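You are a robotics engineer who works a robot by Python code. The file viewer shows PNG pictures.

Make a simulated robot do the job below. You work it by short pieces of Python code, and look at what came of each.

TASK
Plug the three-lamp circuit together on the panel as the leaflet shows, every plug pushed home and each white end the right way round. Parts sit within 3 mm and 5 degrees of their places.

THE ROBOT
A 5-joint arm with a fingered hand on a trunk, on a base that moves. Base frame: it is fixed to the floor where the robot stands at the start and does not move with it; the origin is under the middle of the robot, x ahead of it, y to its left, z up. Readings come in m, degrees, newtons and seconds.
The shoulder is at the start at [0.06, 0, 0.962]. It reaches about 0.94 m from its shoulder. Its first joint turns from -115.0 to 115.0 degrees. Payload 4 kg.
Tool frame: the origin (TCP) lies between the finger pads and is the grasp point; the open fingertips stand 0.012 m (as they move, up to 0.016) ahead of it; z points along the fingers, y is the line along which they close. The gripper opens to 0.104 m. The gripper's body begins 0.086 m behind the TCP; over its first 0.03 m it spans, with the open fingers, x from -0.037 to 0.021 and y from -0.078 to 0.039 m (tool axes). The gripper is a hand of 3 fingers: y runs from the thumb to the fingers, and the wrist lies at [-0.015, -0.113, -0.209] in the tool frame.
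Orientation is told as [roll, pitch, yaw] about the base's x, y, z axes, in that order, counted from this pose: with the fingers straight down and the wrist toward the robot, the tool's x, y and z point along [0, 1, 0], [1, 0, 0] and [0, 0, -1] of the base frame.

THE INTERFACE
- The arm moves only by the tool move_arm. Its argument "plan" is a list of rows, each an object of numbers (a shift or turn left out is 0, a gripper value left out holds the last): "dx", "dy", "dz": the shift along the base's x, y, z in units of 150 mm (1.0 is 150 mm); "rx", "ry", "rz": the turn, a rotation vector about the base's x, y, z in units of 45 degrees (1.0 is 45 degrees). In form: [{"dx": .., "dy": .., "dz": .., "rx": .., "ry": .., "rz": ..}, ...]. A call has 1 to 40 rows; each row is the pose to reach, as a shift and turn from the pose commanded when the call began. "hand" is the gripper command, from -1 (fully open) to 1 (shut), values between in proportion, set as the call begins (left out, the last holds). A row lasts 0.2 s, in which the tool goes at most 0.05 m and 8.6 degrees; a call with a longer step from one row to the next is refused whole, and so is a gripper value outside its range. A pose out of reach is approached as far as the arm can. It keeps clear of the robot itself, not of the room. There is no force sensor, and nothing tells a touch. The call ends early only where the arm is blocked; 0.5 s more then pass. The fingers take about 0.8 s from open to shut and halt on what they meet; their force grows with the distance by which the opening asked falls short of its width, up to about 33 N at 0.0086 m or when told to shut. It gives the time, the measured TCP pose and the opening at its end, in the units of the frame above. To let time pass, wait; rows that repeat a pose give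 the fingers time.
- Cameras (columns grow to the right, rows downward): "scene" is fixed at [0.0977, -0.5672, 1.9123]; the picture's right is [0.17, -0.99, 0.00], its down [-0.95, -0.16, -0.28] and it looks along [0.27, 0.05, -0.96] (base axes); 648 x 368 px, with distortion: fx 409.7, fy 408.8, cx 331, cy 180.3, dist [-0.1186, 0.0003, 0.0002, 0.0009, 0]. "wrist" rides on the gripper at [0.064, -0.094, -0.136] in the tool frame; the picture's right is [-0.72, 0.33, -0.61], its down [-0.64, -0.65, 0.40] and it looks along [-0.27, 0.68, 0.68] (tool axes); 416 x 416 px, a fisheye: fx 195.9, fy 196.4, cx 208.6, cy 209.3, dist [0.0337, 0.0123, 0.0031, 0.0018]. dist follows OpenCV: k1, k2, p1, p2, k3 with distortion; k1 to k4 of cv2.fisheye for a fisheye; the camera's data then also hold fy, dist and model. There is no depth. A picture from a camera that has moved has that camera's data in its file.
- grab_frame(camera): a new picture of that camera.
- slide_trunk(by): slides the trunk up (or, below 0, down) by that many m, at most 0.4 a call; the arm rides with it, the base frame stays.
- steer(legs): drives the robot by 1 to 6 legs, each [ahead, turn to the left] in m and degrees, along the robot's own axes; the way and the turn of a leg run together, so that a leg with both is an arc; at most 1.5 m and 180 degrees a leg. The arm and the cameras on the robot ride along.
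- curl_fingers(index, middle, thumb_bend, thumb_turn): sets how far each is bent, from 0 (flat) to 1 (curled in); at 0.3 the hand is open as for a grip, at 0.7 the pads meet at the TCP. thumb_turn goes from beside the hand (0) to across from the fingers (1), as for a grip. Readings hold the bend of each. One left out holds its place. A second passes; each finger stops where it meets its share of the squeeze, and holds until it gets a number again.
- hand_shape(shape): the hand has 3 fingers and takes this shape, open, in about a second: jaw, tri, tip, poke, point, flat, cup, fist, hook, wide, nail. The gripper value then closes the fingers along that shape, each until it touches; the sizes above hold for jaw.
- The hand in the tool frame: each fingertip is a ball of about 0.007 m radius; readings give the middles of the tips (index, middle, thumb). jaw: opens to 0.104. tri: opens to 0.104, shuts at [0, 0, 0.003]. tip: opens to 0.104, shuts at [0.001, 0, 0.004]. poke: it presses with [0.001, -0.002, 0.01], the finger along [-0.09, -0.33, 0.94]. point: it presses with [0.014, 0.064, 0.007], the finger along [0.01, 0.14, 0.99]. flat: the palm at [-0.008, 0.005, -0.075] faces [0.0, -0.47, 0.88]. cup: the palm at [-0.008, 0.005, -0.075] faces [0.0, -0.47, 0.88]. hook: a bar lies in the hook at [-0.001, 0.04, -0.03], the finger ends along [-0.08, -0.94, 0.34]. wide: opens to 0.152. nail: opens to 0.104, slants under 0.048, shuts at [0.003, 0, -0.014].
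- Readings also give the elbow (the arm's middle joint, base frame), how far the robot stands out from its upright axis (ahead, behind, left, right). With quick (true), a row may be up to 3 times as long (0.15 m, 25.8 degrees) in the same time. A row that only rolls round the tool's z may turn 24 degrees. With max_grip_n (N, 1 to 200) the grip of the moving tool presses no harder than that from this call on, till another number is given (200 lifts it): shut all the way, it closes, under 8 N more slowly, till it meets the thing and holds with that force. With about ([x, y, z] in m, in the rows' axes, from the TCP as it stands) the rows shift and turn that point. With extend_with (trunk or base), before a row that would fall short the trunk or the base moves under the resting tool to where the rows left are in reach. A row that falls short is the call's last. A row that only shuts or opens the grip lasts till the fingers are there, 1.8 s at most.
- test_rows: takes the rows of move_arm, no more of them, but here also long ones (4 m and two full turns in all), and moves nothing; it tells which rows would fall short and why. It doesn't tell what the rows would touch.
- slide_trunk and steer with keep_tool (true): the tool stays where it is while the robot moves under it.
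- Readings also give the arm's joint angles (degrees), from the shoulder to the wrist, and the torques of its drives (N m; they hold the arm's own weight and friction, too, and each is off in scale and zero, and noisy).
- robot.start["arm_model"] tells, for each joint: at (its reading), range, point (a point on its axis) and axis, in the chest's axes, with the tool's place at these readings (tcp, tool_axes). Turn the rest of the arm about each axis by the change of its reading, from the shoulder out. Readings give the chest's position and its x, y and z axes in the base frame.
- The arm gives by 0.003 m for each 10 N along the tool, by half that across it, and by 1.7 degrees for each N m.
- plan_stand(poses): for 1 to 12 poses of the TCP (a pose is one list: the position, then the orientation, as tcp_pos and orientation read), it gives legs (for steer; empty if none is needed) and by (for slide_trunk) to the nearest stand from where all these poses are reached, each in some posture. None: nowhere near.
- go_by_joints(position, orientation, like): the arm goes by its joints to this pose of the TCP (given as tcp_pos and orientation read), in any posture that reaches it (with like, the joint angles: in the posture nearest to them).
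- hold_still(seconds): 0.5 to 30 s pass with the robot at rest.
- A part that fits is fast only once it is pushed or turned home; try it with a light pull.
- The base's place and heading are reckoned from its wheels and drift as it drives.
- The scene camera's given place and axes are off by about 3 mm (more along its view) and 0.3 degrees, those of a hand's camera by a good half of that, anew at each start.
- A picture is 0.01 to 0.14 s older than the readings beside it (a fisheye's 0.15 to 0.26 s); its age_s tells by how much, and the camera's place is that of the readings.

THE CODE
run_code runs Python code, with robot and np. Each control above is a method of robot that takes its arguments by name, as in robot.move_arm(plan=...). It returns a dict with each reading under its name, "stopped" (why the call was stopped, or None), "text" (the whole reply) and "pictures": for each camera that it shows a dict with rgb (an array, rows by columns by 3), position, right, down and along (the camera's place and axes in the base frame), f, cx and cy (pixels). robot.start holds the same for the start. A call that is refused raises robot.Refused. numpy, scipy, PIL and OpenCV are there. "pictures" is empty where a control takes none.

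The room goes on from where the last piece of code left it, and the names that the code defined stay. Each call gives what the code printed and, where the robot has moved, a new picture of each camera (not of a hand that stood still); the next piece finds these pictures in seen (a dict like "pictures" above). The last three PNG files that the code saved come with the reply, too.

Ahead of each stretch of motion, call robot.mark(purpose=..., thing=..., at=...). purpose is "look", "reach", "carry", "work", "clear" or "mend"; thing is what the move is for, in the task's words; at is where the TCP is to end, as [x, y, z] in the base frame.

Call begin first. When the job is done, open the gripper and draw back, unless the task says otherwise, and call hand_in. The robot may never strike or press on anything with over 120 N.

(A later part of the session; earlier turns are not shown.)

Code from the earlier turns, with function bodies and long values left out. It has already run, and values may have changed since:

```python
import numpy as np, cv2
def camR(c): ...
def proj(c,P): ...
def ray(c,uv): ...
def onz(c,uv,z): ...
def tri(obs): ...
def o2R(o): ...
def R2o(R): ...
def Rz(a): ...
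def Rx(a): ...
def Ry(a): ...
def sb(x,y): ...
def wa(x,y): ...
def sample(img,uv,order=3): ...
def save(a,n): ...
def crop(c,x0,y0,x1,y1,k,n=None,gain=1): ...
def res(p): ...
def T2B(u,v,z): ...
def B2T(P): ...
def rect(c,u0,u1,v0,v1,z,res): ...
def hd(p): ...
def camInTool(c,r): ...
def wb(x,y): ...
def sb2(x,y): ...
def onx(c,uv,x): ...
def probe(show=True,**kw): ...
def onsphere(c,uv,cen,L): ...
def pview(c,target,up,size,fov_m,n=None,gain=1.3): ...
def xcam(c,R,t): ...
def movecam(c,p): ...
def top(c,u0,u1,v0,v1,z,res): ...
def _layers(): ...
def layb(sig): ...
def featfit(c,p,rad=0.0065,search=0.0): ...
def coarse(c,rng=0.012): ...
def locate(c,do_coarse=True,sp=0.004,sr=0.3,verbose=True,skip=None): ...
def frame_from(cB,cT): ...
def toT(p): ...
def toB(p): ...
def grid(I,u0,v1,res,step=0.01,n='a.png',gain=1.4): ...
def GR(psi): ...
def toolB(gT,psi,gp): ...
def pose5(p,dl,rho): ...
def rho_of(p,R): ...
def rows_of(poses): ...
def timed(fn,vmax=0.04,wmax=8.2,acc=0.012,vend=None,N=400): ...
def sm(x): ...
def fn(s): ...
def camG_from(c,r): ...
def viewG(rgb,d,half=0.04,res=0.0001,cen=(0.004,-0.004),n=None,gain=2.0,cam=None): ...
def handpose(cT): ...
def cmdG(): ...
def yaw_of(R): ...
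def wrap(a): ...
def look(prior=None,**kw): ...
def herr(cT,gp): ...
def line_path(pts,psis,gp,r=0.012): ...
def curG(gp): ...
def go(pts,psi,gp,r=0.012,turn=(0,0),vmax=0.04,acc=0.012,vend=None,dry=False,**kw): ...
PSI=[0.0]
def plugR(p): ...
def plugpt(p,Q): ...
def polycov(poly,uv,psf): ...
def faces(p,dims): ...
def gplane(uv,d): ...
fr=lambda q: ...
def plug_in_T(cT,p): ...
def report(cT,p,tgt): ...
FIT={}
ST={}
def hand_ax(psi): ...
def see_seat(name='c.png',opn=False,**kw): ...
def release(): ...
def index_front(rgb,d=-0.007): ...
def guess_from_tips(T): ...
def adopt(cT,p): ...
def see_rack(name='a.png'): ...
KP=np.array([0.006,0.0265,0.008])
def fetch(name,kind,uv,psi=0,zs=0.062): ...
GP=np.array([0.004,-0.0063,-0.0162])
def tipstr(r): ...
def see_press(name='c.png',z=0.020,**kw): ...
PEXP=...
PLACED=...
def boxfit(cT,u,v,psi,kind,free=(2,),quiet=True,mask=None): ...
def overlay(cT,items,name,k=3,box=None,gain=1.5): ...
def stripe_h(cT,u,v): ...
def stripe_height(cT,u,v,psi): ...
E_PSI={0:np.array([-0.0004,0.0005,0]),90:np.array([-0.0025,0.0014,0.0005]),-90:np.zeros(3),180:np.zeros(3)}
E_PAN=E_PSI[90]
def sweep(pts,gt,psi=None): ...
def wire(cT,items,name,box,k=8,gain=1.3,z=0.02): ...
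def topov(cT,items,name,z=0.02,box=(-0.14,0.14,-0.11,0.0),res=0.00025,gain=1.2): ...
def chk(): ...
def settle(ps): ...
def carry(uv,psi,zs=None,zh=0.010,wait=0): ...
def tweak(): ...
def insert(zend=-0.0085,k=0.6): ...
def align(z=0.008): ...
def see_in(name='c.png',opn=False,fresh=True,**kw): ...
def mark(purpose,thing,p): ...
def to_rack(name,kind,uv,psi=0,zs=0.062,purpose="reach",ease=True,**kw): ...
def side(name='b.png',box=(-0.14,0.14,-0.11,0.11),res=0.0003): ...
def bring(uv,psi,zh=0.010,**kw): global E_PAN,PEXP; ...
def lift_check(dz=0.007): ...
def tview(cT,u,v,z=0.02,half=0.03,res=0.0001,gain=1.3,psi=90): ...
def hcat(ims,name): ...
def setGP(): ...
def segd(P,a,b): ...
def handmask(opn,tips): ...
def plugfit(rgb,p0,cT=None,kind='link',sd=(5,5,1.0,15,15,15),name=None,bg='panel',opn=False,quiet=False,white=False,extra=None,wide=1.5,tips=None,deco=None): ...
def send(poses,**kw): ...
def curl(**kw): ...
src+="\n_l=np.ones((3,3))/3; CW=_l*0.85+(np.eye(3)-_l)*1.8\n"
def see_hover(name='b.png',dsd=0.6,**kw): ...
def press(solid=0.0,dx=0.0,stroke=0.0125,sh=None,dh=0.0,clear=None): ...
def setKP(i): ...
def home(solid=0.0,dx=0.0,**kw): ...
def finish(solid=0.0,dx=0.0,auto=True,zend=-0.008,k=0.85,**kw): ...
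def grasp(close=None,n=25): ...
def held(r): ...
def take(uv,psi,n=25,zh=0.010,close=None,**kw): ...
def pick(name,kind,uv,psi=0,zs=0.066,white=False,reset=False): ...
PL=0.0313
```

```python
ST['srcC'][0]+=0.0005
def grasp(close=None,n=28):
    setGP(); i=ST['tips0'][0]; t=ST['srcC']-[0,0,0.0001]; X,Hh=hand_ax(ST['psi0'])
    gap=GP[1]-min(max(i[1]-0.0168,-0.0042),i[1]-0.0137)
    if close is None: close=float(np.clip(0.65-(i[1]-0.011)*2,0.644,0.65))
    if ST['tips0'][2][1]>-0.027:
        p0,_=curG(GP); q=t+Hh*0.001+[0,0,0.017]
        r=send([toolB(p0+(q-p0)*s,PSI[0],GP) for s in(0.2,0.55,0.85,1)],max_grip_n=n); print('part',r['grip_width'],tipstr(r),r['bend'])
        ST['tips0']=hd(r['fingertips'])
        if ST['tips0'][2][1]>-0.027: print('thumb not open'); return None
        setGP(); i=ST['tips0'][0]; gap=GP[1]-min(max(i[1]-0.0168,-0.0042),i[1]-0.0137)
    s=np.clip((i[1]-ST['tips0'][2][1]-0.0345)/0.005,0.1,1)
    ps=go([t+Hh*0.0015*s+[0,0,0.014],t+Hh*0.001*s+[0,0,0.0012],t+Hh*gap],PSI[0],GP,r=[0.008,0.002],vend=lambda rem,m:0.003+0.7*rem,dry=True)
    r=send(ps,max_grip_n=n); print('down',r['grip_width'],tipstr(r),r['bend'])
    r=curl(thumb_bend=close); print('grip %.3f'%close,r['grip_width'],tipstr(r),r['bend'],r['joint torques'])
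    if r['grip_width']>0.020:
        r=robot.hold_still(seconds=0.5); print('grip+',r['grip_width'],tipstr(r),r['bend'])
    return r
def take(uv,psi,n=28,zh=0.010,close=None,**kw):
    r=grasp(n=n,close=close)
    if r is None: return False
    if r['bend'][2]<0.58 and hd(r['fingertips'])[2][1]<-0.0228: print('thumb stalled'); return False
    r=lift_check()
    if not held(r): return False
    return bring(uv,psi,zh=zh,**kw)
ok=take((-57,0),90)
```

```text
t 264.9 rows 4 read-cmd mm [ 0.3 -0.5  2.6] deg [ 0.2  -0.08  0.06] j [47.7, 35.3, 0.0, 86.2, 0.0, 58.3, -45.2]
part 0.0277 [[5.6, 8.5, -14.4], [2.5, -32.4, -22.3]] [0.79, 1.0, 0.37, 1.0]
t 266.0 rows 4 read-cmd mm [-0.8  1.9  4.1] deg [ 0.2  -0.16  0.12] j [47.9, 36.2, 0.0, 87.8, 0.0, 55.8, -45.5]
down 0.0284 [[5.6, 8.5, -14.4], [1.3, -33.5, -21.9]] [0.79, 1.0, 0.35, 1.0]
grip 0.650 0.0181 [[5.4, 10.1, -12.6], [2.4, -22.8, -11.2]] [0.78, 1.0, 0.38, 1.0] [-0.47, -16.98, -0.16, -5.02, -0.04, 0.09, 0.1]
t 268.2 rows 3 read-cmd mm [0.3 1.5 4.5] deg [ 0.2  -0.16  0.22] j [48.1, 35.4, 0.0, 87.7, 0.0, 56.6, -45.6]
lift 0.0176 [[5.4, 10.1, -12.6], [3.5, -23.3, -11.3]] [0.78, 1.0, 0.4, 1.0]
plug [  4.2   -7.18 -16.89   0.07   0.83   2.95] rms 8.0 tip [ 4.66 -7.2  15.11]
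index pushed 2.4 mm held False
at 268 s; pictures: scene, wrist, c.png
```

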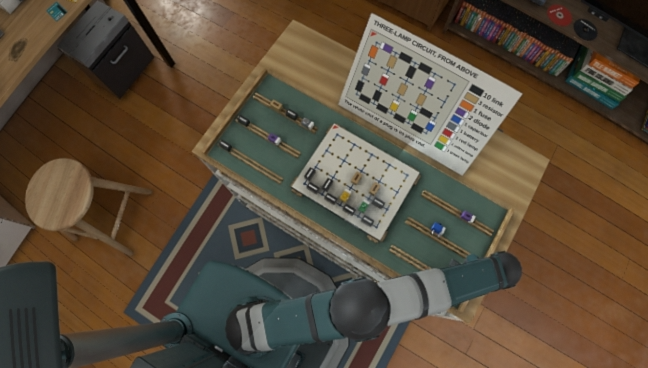

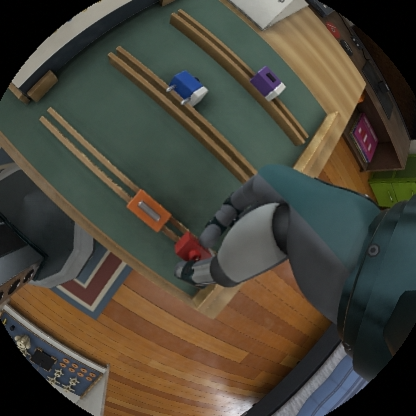

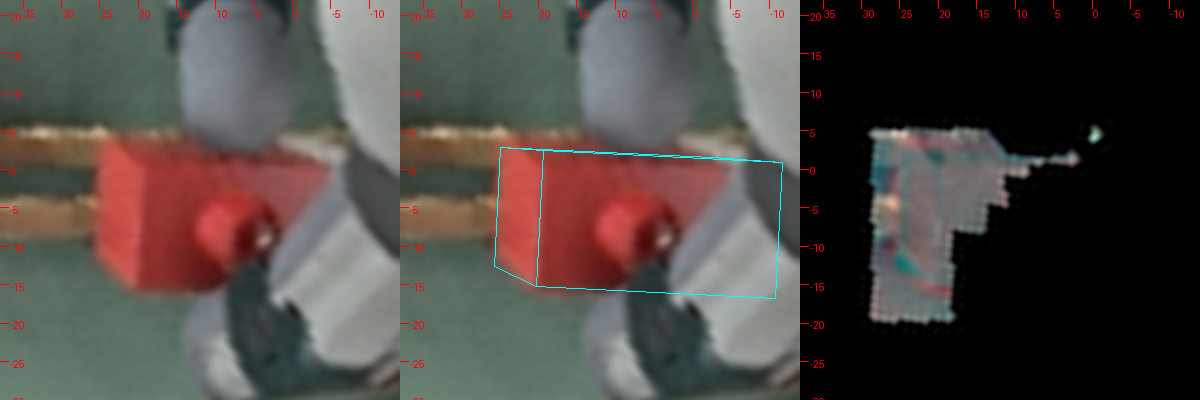

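```python
ST['pl']=np.array([4.2,-7.4,-16.3,-5.0,0.8,2.9])
def bring(uv,psi,zh=0.010,dr=None,**kw):
    global PEXP,E_PAN
    E_PAN=E_PSI[psi]; pl=ST['pl']; dr=(4 if pl[3]>4 else 1.5) if dr is None else dr
    ST['dexp']=pl[2]+0.5; PEXP=np.array([pl[0]+0.8,pl[1]+0.6,ST['dexp'],pl[3]+dr,pl[4]*0.7-0.5,0.6*pl[5]])
    r=carry(uv,psi,zh=zh,**kw); p=see_hover()
    ok=FIT['rms']<9 and abs(p[3])<15 and abs(p[5])<12 and r['grip_width']>0.014 and ST['ch']['nf']>=10
    print('hover ok',ok); return ok
ok=bring((-57,0),90,zh=0.011)
```

```text
t 272.1 rows 19 read-cmd mm [0.9 0.4 3.9] deg [-0.16  0.09  0.04] j [-8.5, 23.4, 0.0, 102.0, 0.0, 54.7, -80.7]
carry 0.0174 [[5.4, 10.1, -12.6], [3.5, -23.3, -11.3]] [0.07, -16.62, -0.07, -5.89, -0.03, -0.04, 0.04]
locate n 35 med px 0.07 dpos mm [-1.9  3.5  1.2] drot [-0.28 -0.02 -0.08] sd [0.21 0.21 0.19]
guess [  4.5  -7.1 -15.8  -3.2  -1.    1.4]
plug [  4.91  -7.23 -15.27  -7.37  -1.98  -0.69] rms 6.9 tip [ 3.83 -3.12 16.44]
top [ 2.44  0.88 43.3 ] tip [-1.69  1.69 11.58] yaw 92.33 tilt [-7.4  1.4]
e [-1.73  2.57  0.88] dyaw -2.33
hover ok True
at 272 s; pictures: scene, wrist, b.png
```

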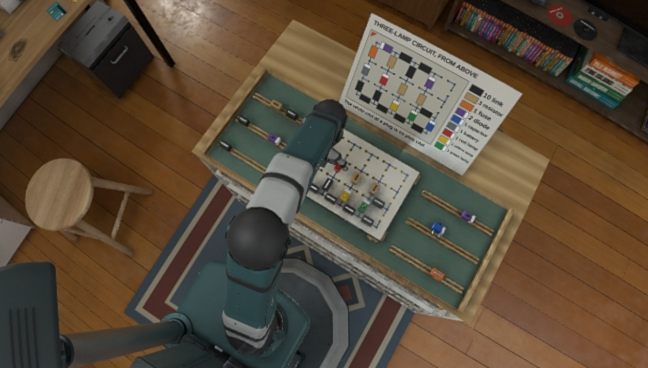

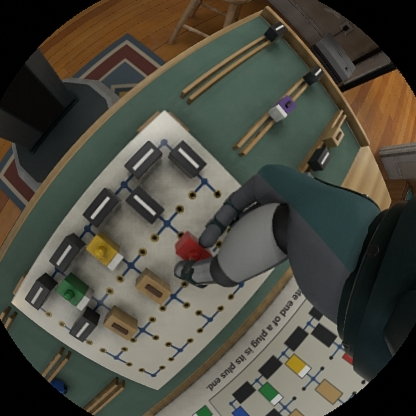

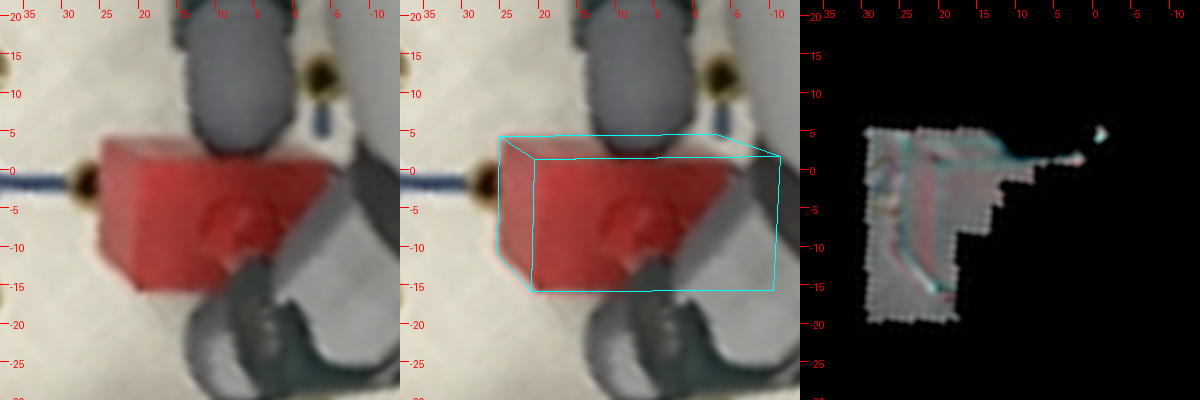

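```python
finish(solid=0.008,k=0.9,zend=-0.0105,auto=False)
```

```text
t 274.0 rows 9 read-cmd mm [0.8 0.9 5.9] deg [-0.08  0.    0.44] j [-8.6, 25.4, 0.0, 102.8, 0.0, 52.0, -78.5]
insert 0.0182 [[5.6, 9.5, -14.5], [3.5, -23.8, -11.2]] dtq [-0.5  3.  -0.2  1.9 -0.  -0.2  0. ]
locate n 34 med px 0.07 dpos mm [-1.2  2.8  2.7] drot [-0.11  0.01  0.24] sd [0.17 0.17 0.17]
plug [  4.76  -7.98 -15.19  -2.18  -2.77  -1.09] rms 6.1 tip [ 3.22 -6.74 16.75]
top [ 1.4  -0.47 22.8 ] tip [ 0.17  1.01 -9.14] yaw 90.74 tilt [-2.2  2.7]
hand e [-1.5   2.52  2.55] [-0.11  0.01  0.24]
pins in True
at 274 s; pictures: scene, wrist, a.png
```

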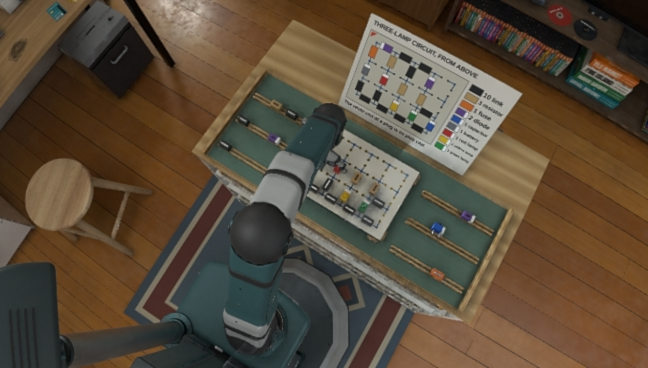

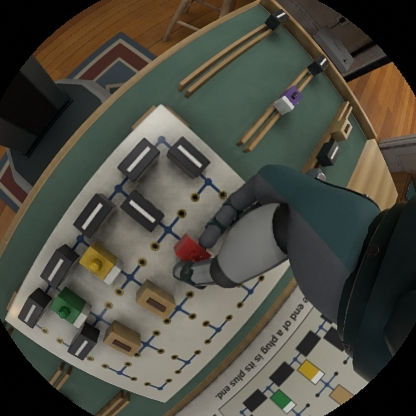

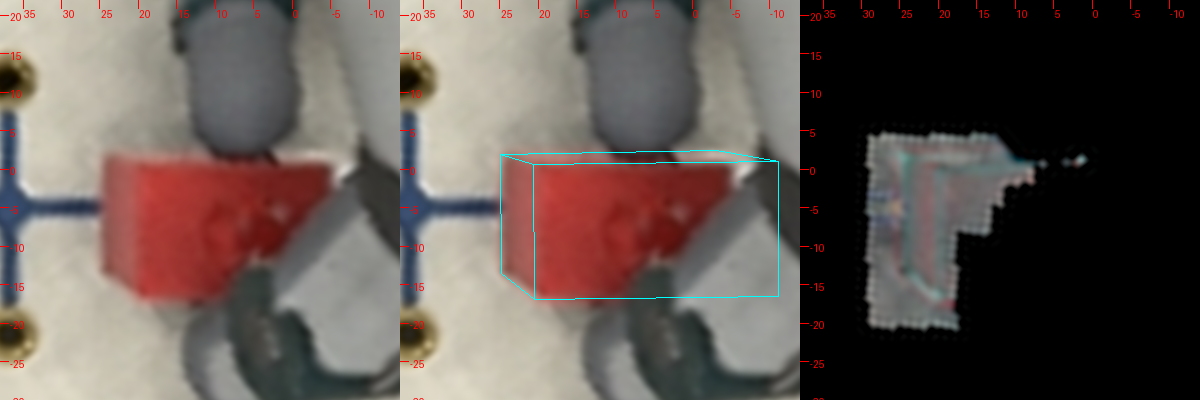

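```python
home(solid=0.008,clear=0.009,stroke=0.0145,sh=0.006)
```

```text
open 0.0255 [[5.9, 8.0, -14.6], [0.3, -31.1, -20.6]]
t 277.4 rows 12 read-cmd mm [-1.7  0.8  7.7] deg [ 0.08 -0.   -0.04] j [-6.1, 24.2, 0.0, 102.1, 0.0, 53.6, -81.3]
press [[6.2, 7.2, -19.5], [-1.3, -30.7, -20.5]] dtq [ 0.4  6.2 -0.2  4.5 -0.   0.8  0.1]
locate n 32 med px 0.07 dpos mm [-3.5  2.  -0.4] drot [ 0.09  0.02 -0.08] sd [0.22 0.2  0.17]
plug [10.91 14.97  1.24  4.13 -4.8   1.05] rms 7.6 tip [ 8.26 12.64 33.04]
top [-0.59 -1.73 19.4 ] tip [  1.73   0.98 -12.4 ] yaw 88.86 tilt [4.2 4.8]
hand e [-3.5  3.2  3.7] [ 0.09  0.02 -0.08] KP [-7.7  1.5 17.2] top z by parallax 17.6
at 277 s; pictures: scene, wrist, c.png
```

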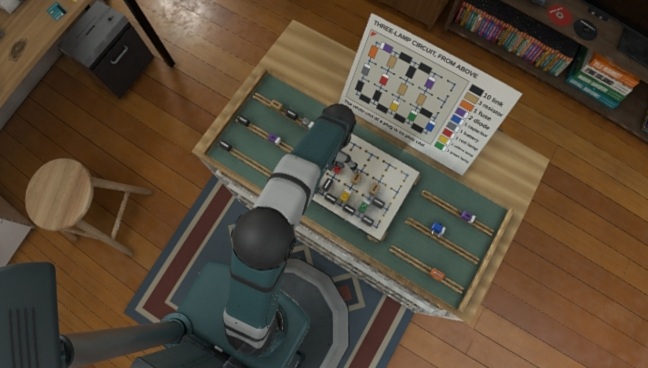

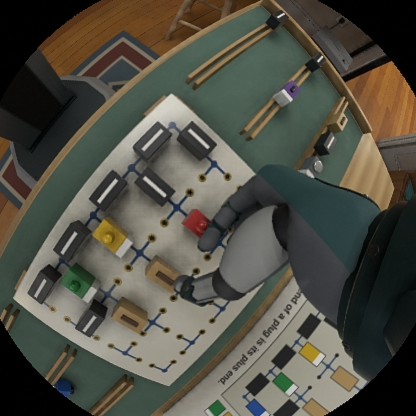

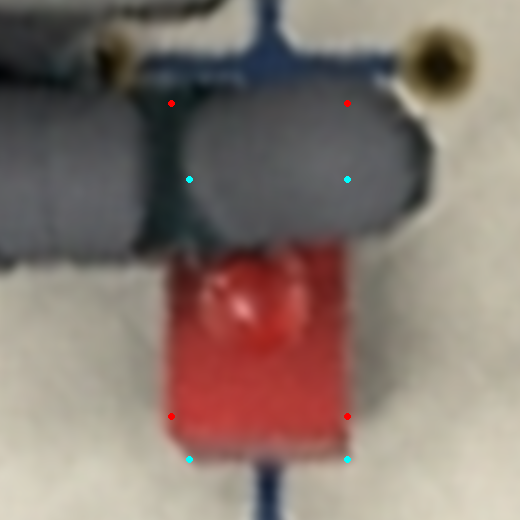

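```python
X,Hh=hand_ax(90); p,_=curG(KP)
pts=[p-X*0.003+[0,0,-0.0005],p-X*0.0055+Hh*0.001+[0,0,-0.003],p-X*0.006+Hh*0.0015+[0,0,-0.0045]]
mark("work","red lamp (press home)",toolB(pts[-1],90,KP)[0])
r=send(settle([toolB(q,90,KP) for q in pts])); print(tipstr(r),'dtq',np.round(np.array(r['joint torques'])-ST['tq'],1))
a=see_press(name=None); hcat([tview(ST['cp'],-57,0,half=0.026)],'c.png')
```

```text
t 278.5 rows 5 read-cmd mm [-2.4  1.2  7.7] deg [0.08 0.   0.26] j [-6.1, 25.5, 0.0, 101.1, 0.0, 53.4, -81.5]
[[7.2, 7.1, -21.1], [-1.3, -30.7, -20.5]] dtq [ 0.2  5.  -0.2  2.3  0.  -1.  -0.1]
locate n 33 med px 0.09 dpos mm [-3.4  0.6 -0.7] drot [-0.02 -0.03  0.05] sd [0.2  0.2  0.14]
plug [11.98 14.17  0.15  4.29  1.24  0.76] rms 6.6 tip [12.68 11.78 32.05]
top [-1.16  1.47 15.53] tip [  1.25   0.75 -16.37] yaw 89.29 tilt [ 4.3 -1.3]
hand e [-3.4  1.5  3.2] [-0.02 -0.03  0.05] KP [-9.1  5.7 12.2] top z by parallax 20.9
at 279 s; pictures: scene, wrist, c.png
```

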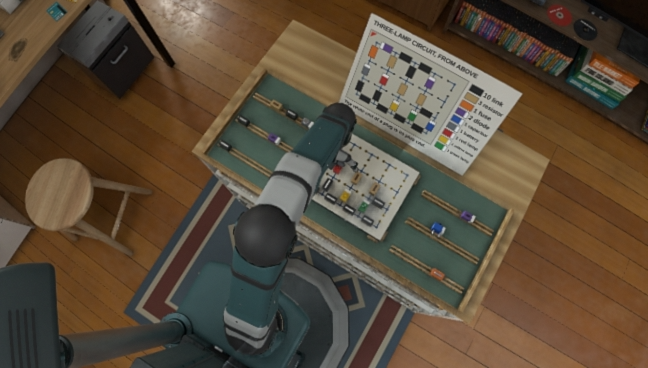

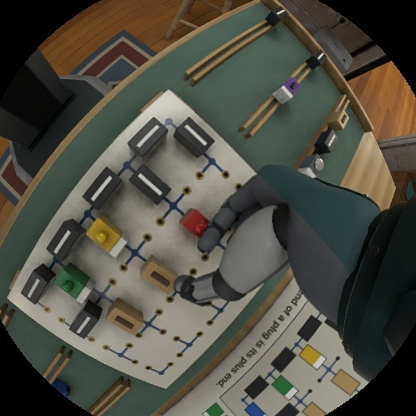

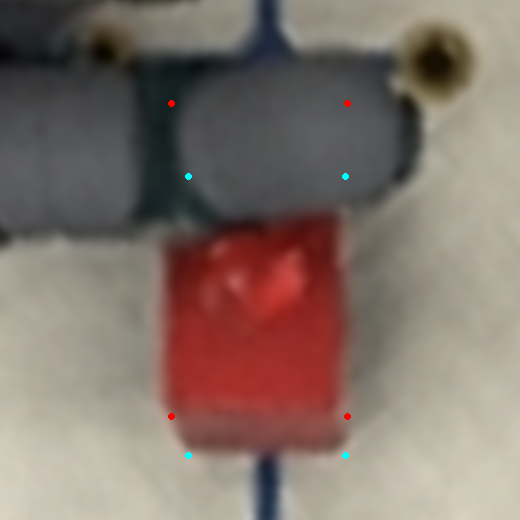

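```python
PLACED.append(('lamp',-57,0,90))
ok=pick('battery','battery',(-205,70),zs=0.07)
cs=side(box=(-0.14,0.14,-0.11,0.04),res=0.00025)
viewG(ST['Wr']['rgb'],ST['pr'][2]*1e-3,half=0.026,res=0.00007,cen=(0.006,-0.008),n='c.png',gain=1.4)
```

```text
t 282.0 rows 17 read-cmd mm [0.8 0.3 4.2] deg [-0.2  -0.08  0.06] j [-15.1, 43.3, 0.0, 70.2, 0.0, 66.7, 17.5]
tips 0.0249 [[5.4, 8.5, -14.9], [-1.3, -30.7, -20.5]]
plug [  5.28 -13.4   13.01  -0.04  -0.04   0.03] rms 4.4 tip [  5.26 -13.38  45.01]
plug minus expected [ 1.28 -1.67  0.01 -0.04 -0.04  0.03]
e by plug [1.28 1.67 0.01]
rack ok True fingers ok False
locate n 41 med px 0.08 dpos mm [ 0.5  2.1 -0.7] drot [-0.22 -0.19  0.06] sd [0.14 0.27 0.31]
at 282 s; pictures: scene, wrist, a.png, b.png, c.png
```

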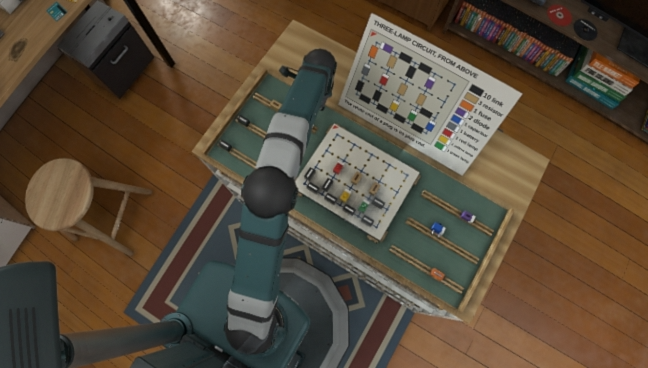

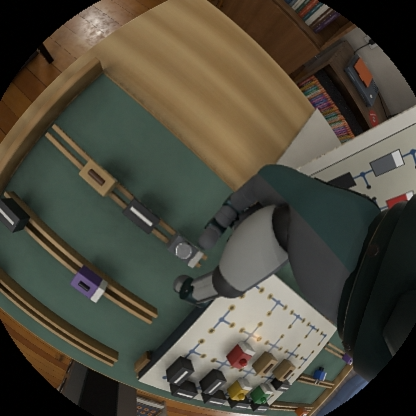

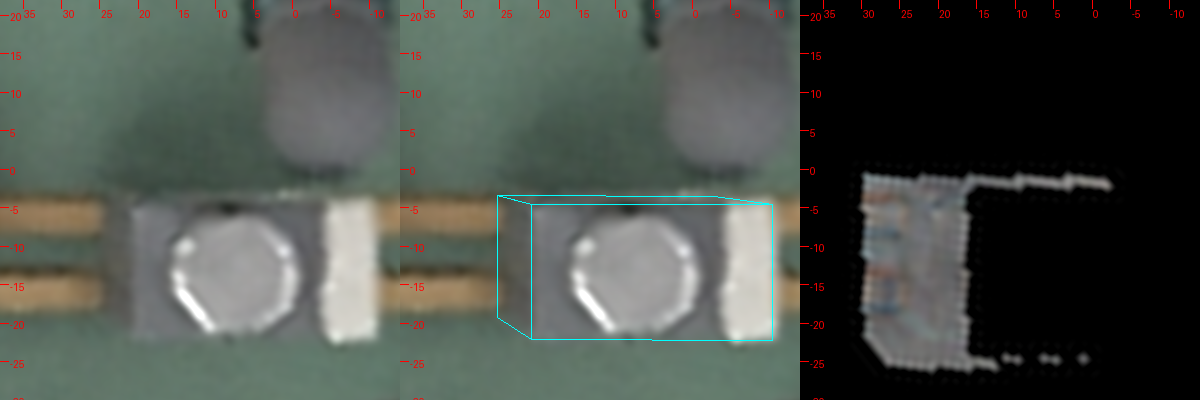

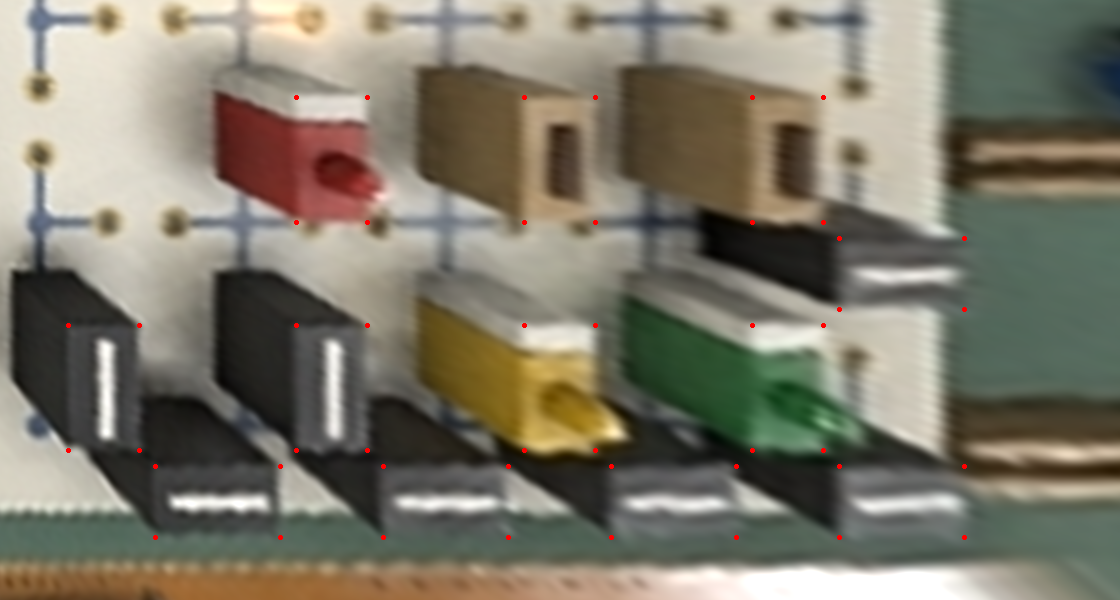

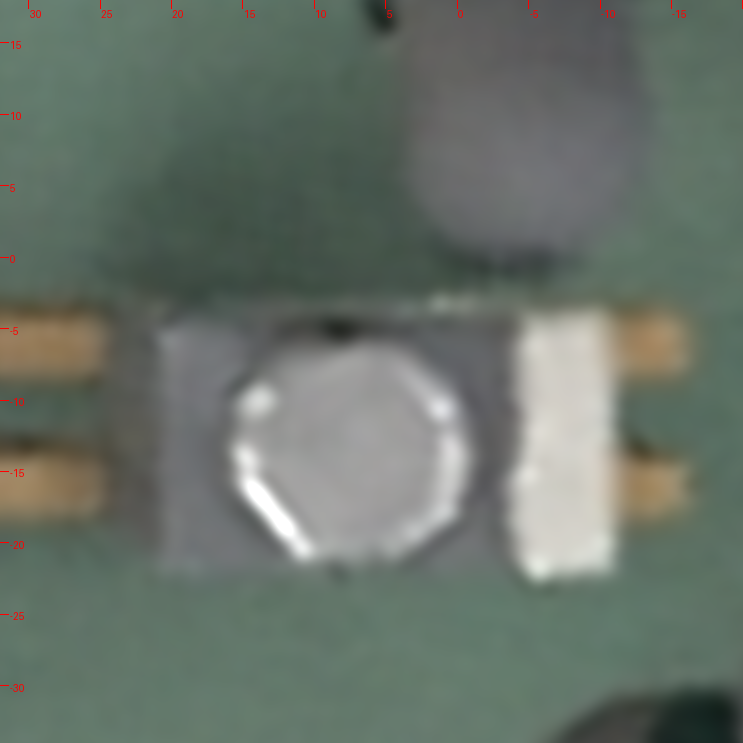

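```python
def held(r):
    d=np.linalg.norm(hd(r['fingertips'])[0]-ST['tips0'][0])
    ok=0.0145<r['grip_width']<0.0186 and d>0.0018 and ST['pl'][2]<-10.5 and FIT['rms']<10.5 and (r['bend'][2]>0.58 or (r['grip_width']<0.018 and d>0.002))
    print('index pushed %.1f mm'%(d*1e3),'held',ok); return ok
r=grasp(); r=lift_check(); held(r)
```

```text
t 283.5 rows 5 read-cmd mm [0.7 1.3 3.4] deg [-0.2  -0.08  0.06] j [-15.4, 43.9, 0.0, 74.2, 0.0, 62.0, 17.8]
down 0.025 [[5.4, 8.5, -14.9], [-1.3, -30.7, -20.5]] [0.79, 1.0, 0.38, 1.0]
grip 0.650 0.0174 [[6.3, 11.1, -11.6], [1.5, -20.7, -10.6]] [0.78, 1.0, 0.38, 1.0] [-0.49, -18.3, -0.09, -5.04, -0.04, -0.64, 0.13]
t 285.6 rows 3 read-cmd mm [-0.7  1.4  3. ] deg [-0.2  -0.08  0.26] j [-15.5, 43.2, 0.0, 74.4, 0.0, 62.5, 17.9]
lift 0.0171 [[7.1, 10.8, -9.9], [2.3, -20.7, -10.1]] [0.77, 1.0, 0.4, 1.0]
plug [  5.82  -5.95 -15.09  -8.51  -1.55  -6.94] rms 4.9 tip [ 5.25 -1.17 16.54]
index pushed 5.8 mm held True
at 286 s; pictures: scene, wrist, c.png
```

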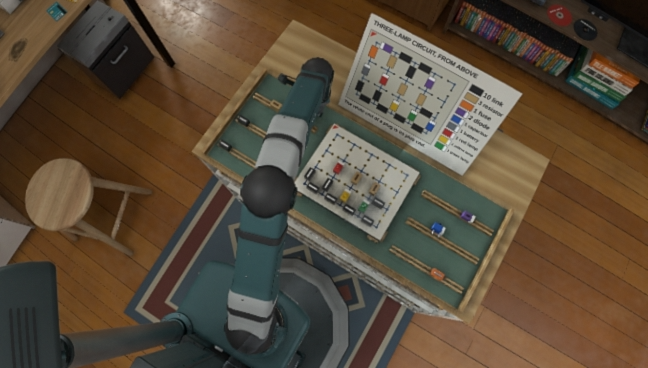

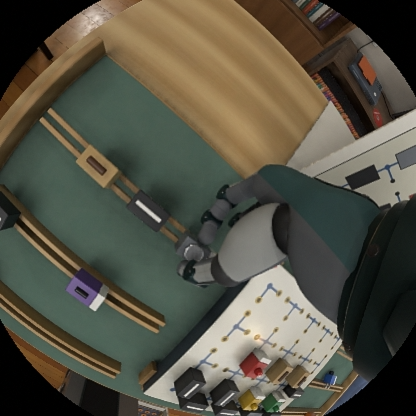

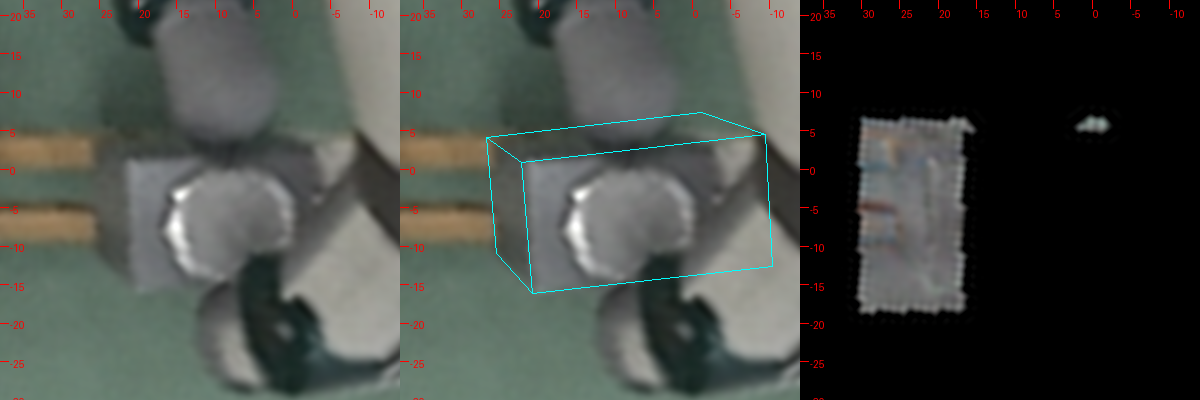

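```python
src=src.replace("if kind=='battery': m&=~((xr<11)&(np.abs(hr)<11))","if kind=='battery': m&=(np.hypot(xr-2.3,hr+0.2-np.radians(p[3])*2.5)>9.0)")
src=src.replace("if kind=='lamp': m&=~((xr<7)&(np.abs(hr-np.radians(p[3])*5)<6.3))","if kind=='lamp': m&=~((xr<9)&(np.abs(hr-np.radians(p[3])*5)<6.3))")
open('lib10.py','w').write(src); exec(src)
ST['pl'][5]=-5; ST['pl'][3]=-7
ok=bring((-114,0),90,zh=0.011)
```

```text
t 289.3 rows 18 read-cmd mm [-0.6  0.6  4.5] deg [-0.16 -0.09 -0.12] j [-14.5, 25.9, 0.0, 98.0, 0.0, 56.2, -69.8]
carry 0.0166 [[6.7, 11.3, -11.3], [2.3, -20.7, -10.1]] [0.36, -16.58, -0.09, -5.86, -0.03, 0.01, 0.07]
locate n 41 med px 0.05 dpos mm [-3.3  2.9  1.2] drot [-0.19 -0.06 -0.23] sd [0.14 0.21 0.19]
guess [  6.1  -5.2 -14.6  -4.1  -1.   -2.5]
plug [  5.22  -5.69 -14.29  -9.12   0.5   -6.49] rms 6.3 tip [ 5.79 -0.64 17.31]
top [ 2.34  0.72 43.55] tip [-2.7   0.33 11.96] yaw 93.26 tilt [-9.1 -0.7]
e [-2.89  2.21  1.02] dyaw -3.26
hover ok True
at 289 s; pictures: scene, wrist, b.png
```

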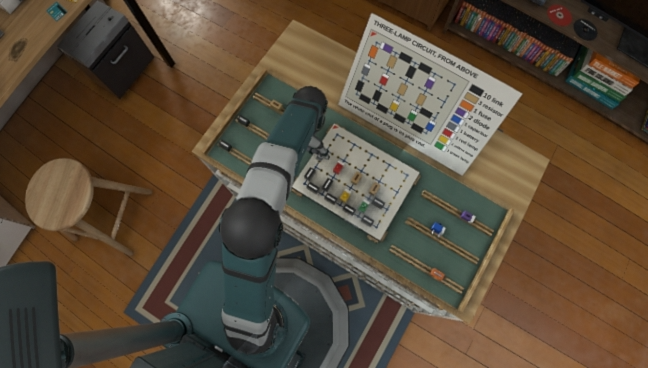

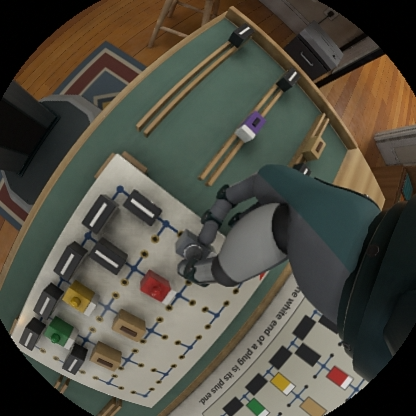

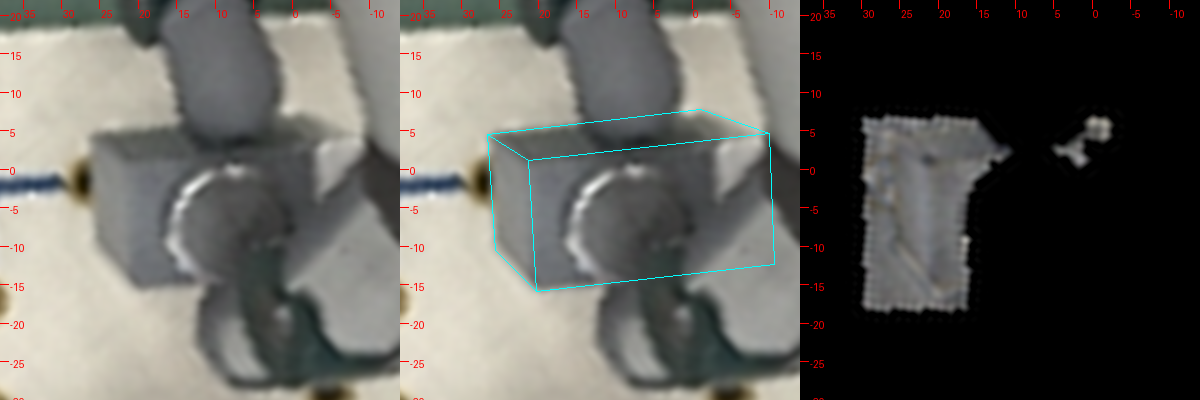

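```python
finish(solid=0.003,k=0.9,zend=-0.0105,dx=0.0005,stroke=0.0145)
```

```text
t 291.4 rows 10 read-cmd mm [1.5 0.8 8.9] deg [ 0.   -0.    0.06] j [-14.4, 27.5, 0.0, 98.8, 0.0, 53.8, -66.9]
insert 0.0178 [[5.5, 10.0, -15.6], [0.8, -23.1, -11.2]] dtq [-1.8  6.4 -0.1  3.1 -0.  -0.8  0.1]
locate n 40 med px 0.06 dpos mm [-0.9  1.8  4.9] drot [-0.02 -0.01 -0.02] sd [0.12 0.17 0.18]
plug [  4.6   -7.15 -16.58  -6.66  -0.61  -7.53] rms 6.7 tip [ 4.51 -3.43 15.21]
top [ 4.13 -0.5  27.26] tip [ 0.44 -0.02 -4.52] yaw 91.26 tilt [-6.6  0.9]
hand e [-0.81  1.71  4.89] [-0.02 -0.01 -0.02]
pins in True
open 0.0257 [[6.6, 9.2, -17.0], [0.4, -30.8, -20.7]]
t 295.0 rows 13 read-cmd mm [-1.4 -1.6 11. ] deg [ 0.24  0.1  -0.02] j [-12.5, 26.2, 0.0, 99.8, 0.0, 53.8, -75.0]
press [[4.4, 6.3, -25.7], [-0.9, -30.6, -20.8]] dtq [ 1.1  8.8 -0.1  4.2  0.  -1.2 -0.2]
locate n 36 med px 0.07 dpos mm [-2.8 -0.   2.2] drot [ 0.2   0.08 -0.07] sd [0.14 0.19 0.19]
plug [  9.51  14.67 -12.74  -1.77   2.42   0.25] rms 10.5 tip [10.86 15.66 19.22]
top [ 0.88 -1.24 29.65] tip [-0.15 -2.49 -2.31] yaw 89.69 tilt [-1.9 -2.2]
hand e [-3.   1.6  6.4] [ 0.2   0.08 -0.07] KP [-7.4 -0.1 14.9] top z by parallax 21.8
at 295 s; pictures: scene, wrist, a.png, c.png
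```

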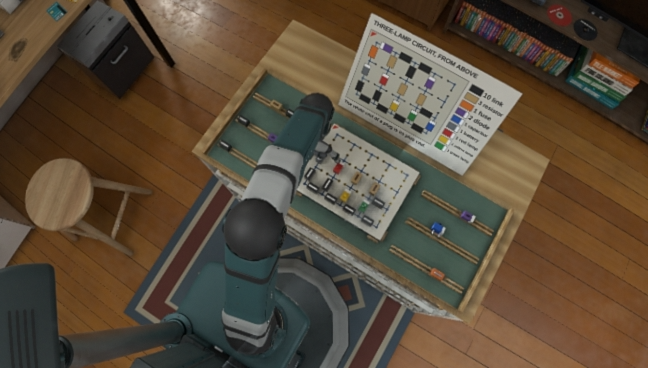

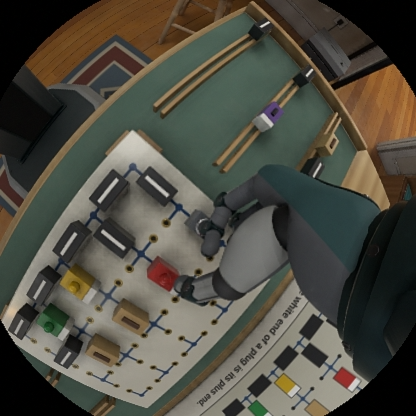

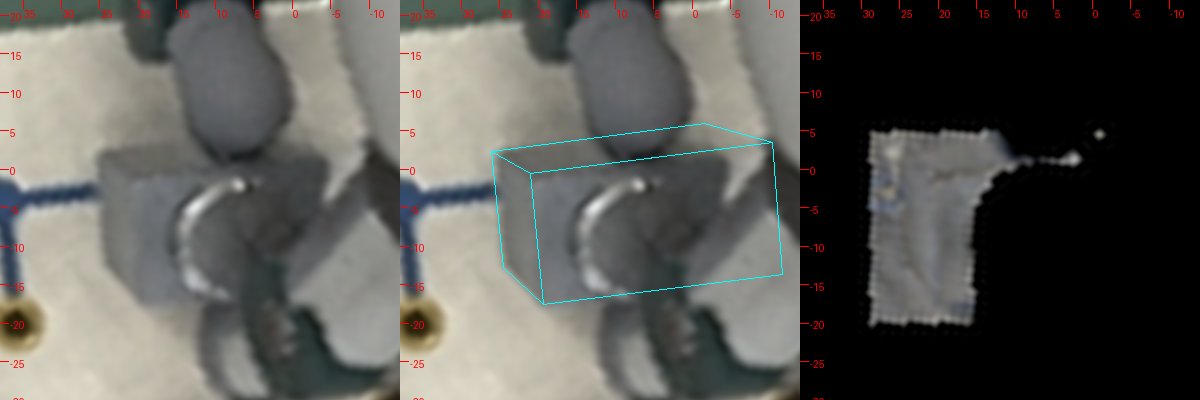

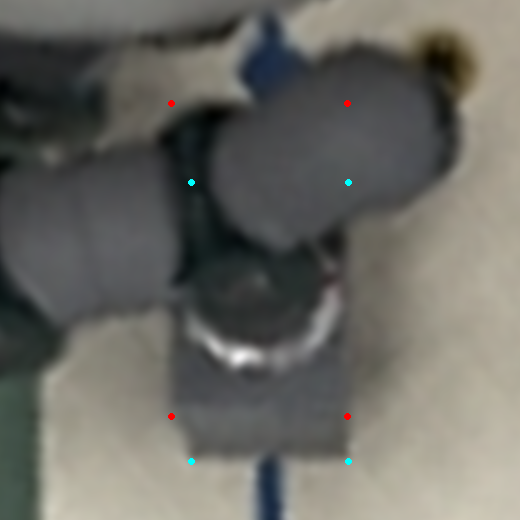

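```python
def prof(cT,u,v,psi=90,z=0.02):
    X,Hh=hand_ax(psi); s=np.arange(0.010,0.026,0.0005); c0=np.array([u*1e-3,v*1e-3,z])
    P=c0+s[:,None,None]*X+np.linspace(-0.005,0.005,9)[None,:,None]*Hh
    I=sample(cT['rgb'],proj(cT,P),3).mean(1)
    b=(onz(cT,proj(cT,c0+X*PL/2-[0,0,z]),z)-c0)@X
    print('expected top edge %.1f bottom edge %.1f'%(PL/2*1e3,b*1e3))
    print([(round(a*1e3,1),int(i.mean()),int(i[2]-i[0])) for a,i in zip(s,I)])
prof(ST['cp'],-114,0)
J=tview(ST['cp'],-114,0,half=0.026,gain=2.6,res=0.00007); J.save('a.png')
```

```text
expected top edge 15.7 bottom edge 20.1
[(np.float64(10.0), 97, 0), (np.float64(10.5), 77, 1), (np.float64(11.0), 62, 2), (np.float64(11.5), 58, 2), (np.float64(12.0), 59, 3), (np.float64(12.5), 61, 3), (np.float64(13.0), 63, 3), (np.float64(13.5), 63, 3), (np.float64(14.0), 65, 3), (np.float64(14.5), 68, 3), (np.float64(15.0), 71, 2), (np.float64(15.5), 73, 2), (np.float64(16.0), 73, 1), (np.float64(16.5), 73, 0), (np.float64(17.0), 72, 0), (np.float64(17.5), 71, 0), (np.float64(18.0), 68, -1), (np.float64(18.5), 66, -1), (np.float64(19.0), 68, -2), (np.float64(19.5), 77, -2), (np.float64(20.0), 90, -3), (np.float64(20.5), 100, -3), (np.float64(21.0), 105, -3), (np.float64(21.5), 106, -3), (np.float64(22.0), 104, -3), (np.float64(22.5), 104, -2), (np.float64(23.0), 105, -2), (np.float64(23.5), 107, -2), (np.float64(24.0), 109, -2), (np.float64(24.5), 109, -2), (np.float64(25.0), 111, -3), (np.float64(25.5), 113, -3)]
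at 295 s; pictures: a.png
```

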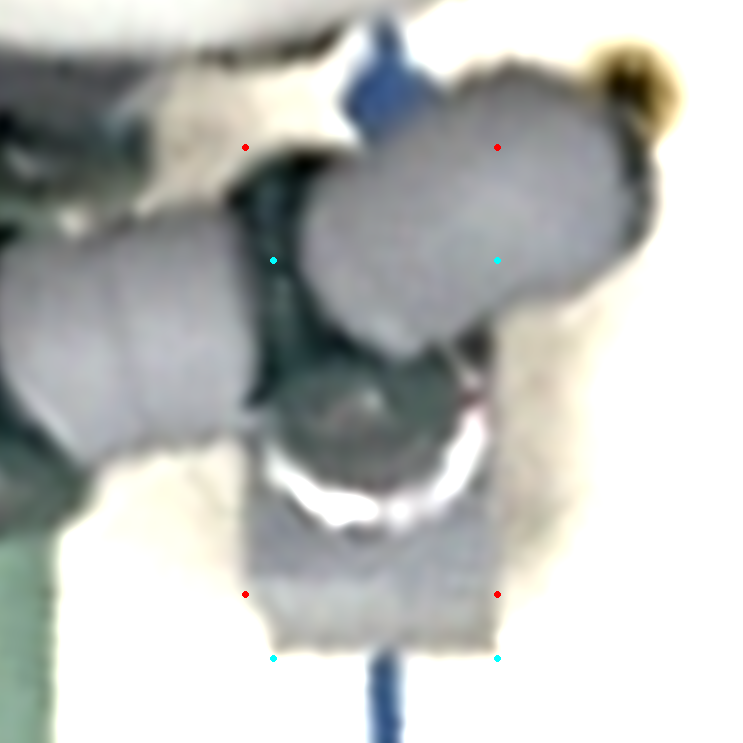

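```python
X,Hh=hand_ax(90); p,_=curG(KP)
pts=[p+X*0.002,p+X*0.004+Hh*0.0005]
mark("work","battery (press home)",toolB(pts[-1],90,KP)[0])
r=send(settle([toolB(q,90,KP) for q in pts])); print(tipstr(r),'dtq',np.round(np.array(r['joint torques'])-ST['tq'],1))
a=see_press(name=None); tview(ST['cp'],-114,0,half=0.026,gain=2.4).save('a.png')
```

```text
t 295.9 rows 4 read-cmd mm [-1.3  3.6 12.2] deg [ 0.4  0.1 -0.3] j [-12.6, 25.8, 0.0, 100.3, 0.0, 53.5, -74.6]
[[4.2, 6.2, -26.1], [-0.9, -30.6, -20.8]] dtq [-1.1 10.3 -0.3  7.2  0.   1.1  0.1]
locate n 36 med px 0.06 dpos mm [-2.5  2.7  1.8] drot [ 0.39  0.12 -0.23] sd [0.15 0.21 0.2 ]
plug [  8.63  14.74 -10.4   -1.23   2.05  -0.38] rms 9.2 tip [ 9.77 15.42 21.57]
top [ 0.68 -1.06 27.07] tip [-0.08 -1.98 -4.91] yaw 90.16 tilt [-1.4 -1.7]
hand e [-2.6  4.9  6.2] [ 0.39  0.12 -0.23] KP [-7.5 -0.7 14.7] top z by parallax 20.7
at 296 s; pictures: scene, wrist, a.png
```

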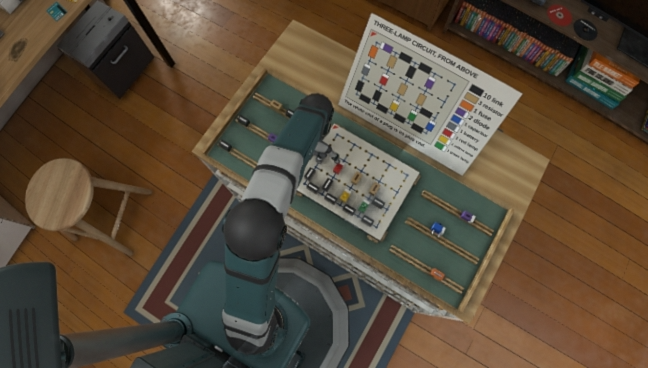

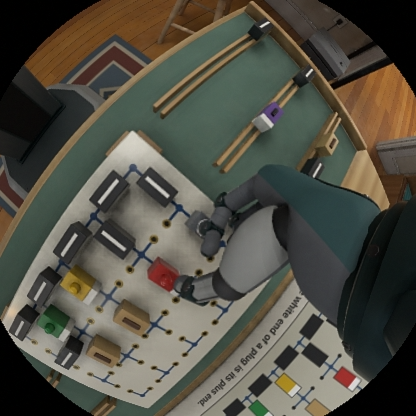

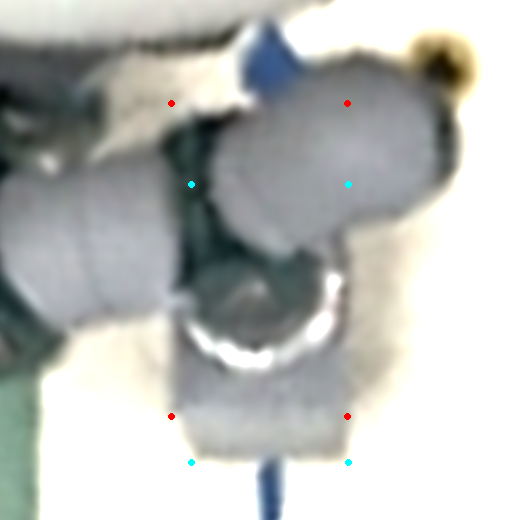

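```python
PLACED.append(('battery',-114,0,90))
ok=pick('diode','diode',(313,70),zs=0.066)
viewG(ST['Wr']['rgb'],ST['pr'][2]*1e-3,half=0.026,res=0.00007,cen=(0.006,-0.008),n='c.png',gain=1.6)
```

```text
t 299.7 rows 18 read-cmd mm [0.  0.4 5.1] deg [-0.1 -0.   0.2] j [33.1, 58.3, 0.0, 42.7, 0.0, 79.1, -30.7]
tips 0.025 [[5.8, 8.8, -15.8], [-0.9, -30.6, -20.8]]
locate n 8 med px 0.09 dpos mm [1.4 0.7 0.3] drot [-0.01  0.02  0.03] sd [0.42 0.55 0.59]
plug [  5.45 -12.8   12.93   0.35   0.62   0.49] rms 6.5 tip [  5.8  -13.    44.93]
plug minus expected [ 1.45 -1.08 -0.07  0.35  0.62  0.49]
e by plug [ 1.45  1.08 -0.07]
rack ok True fingers ok False
at 300 s; pictures: scene, wrist, a.png, c.png
```

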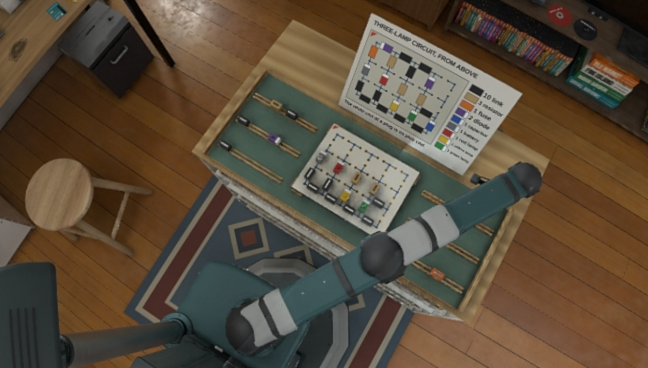

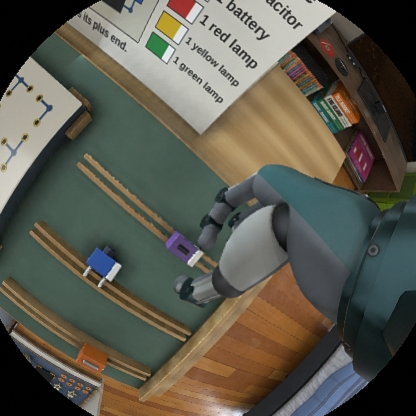

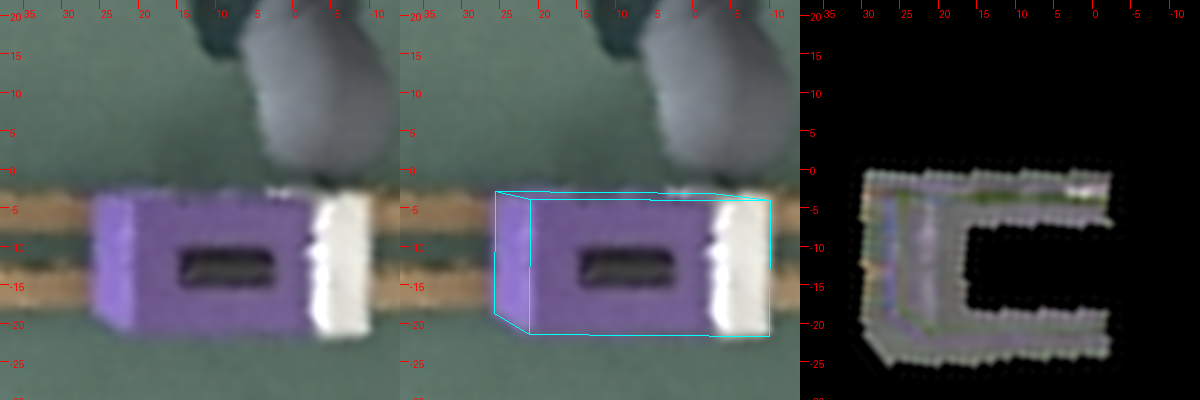

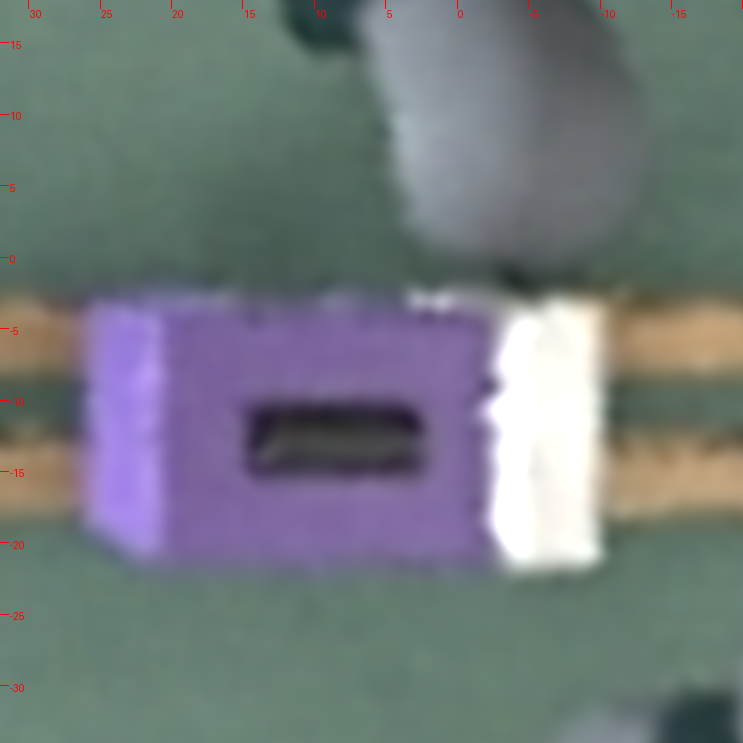

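```python
src=src.replace("st=rectc(p,-deco[0],deco[0],deco[1],deco[2])","xo=(-ws*0.0032 if hasw else 0); st=rectc(p,xo-deco[0],xo+deco[0],deco[1],deco[2])").replace("'res':(.0089,.0028,.0012)}","'res':(.0089,.0028,.0012),'diode':(.0061,.0026,.0010)}")
open('lib10.py','w').write(src); exec(src)
KX=[0.0038]
def setKP(i):
    KP[0]=i[0]+KX[0]; KP[1]=0.0257+0.65*(i[1]-0.0135); KP[2]=0.008+0.6*(i[2]+0.007)
E_PSI[90]=np.array([-0.0022,0.0018,0.0])
ok=take((57,57),90,zh=0.011)
```

```text
t 301.0 rows 5 read-cmd mm [-0.1  0.6  4. ] deg [-0.1 -0.   0.3] j [33.3, 57.1, 0.0, 50.1, 0.0, 73.0, -30.9]
down 0.025 [[5.8, 8.8, -15.8], [-0.9, -30.6, -20.8]] [0.79, 1.0, 0.41, 1.0]
grip 0.650 0.0174 [[6.1, 10.0, -11.9], [1.3, -22.3, -9.3]] [0.78, 1.0, 0.37, 1.0] [-1.96, -17.3, -0.09, -4.75, -0.04, -1.02, 0.1]
t 303.0 rows 3 read-cmd mm [-0.  -0.2  3.6] deg [-0.2   0.16 -0.02] j [33.4, 56.6, 0.0, 49.8, 0.0, 73.8, -31.0]
lift 0.0167 [[6.6, 11.8, -11.9], [1.6, -19.2, -8.2]] [0.78, 1.0, 0.38, 1.0]
plug [  4.59  -6.8  -13.54  -6.97   0.06   0.35] rms 7.3 tip [ 4.61 -2.91 18.22]
index pushed 5.0 mm held True
t 306.6 rows 18 read-cmd mm [-0.5  1.   4.4] deg [ 0.16 -0.1   0.01] j [5.3, 30.6, 0.0, 90.2, 0.0, 58.9, -92.9]
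carry 0.0048 [[6.2, 11.0, -13.6], [4.4, -3.8, -0.4]] [0.23, -18.8, -0.22, -5.99, -0.05, 0.09, 0.06]
locate n 38 med px 0.08 dpos mm [-2.2  1.8 -0.9] drot [ 0.22 -0.09 -0.06] sd [0.18 0.28 0.07]
guess [  4.9  -0.7 -13.  -23.8  -1.    0.2]
plug [  1.48   0.36 -13.05 -25.77  -1.18   7.32] rms 4.3 tip [-0.06 14.19 15.77]
top [-3.25  4.26 42.26] tip [-17.04   5.87  13.43] yaw 82.76 tilt [-25.5   2.9]
e [-1.88  2.54 -0.62] dyaw 7.24
hover ok False
at 307 s; pictures: scene, wrist, c.png, b.png
```

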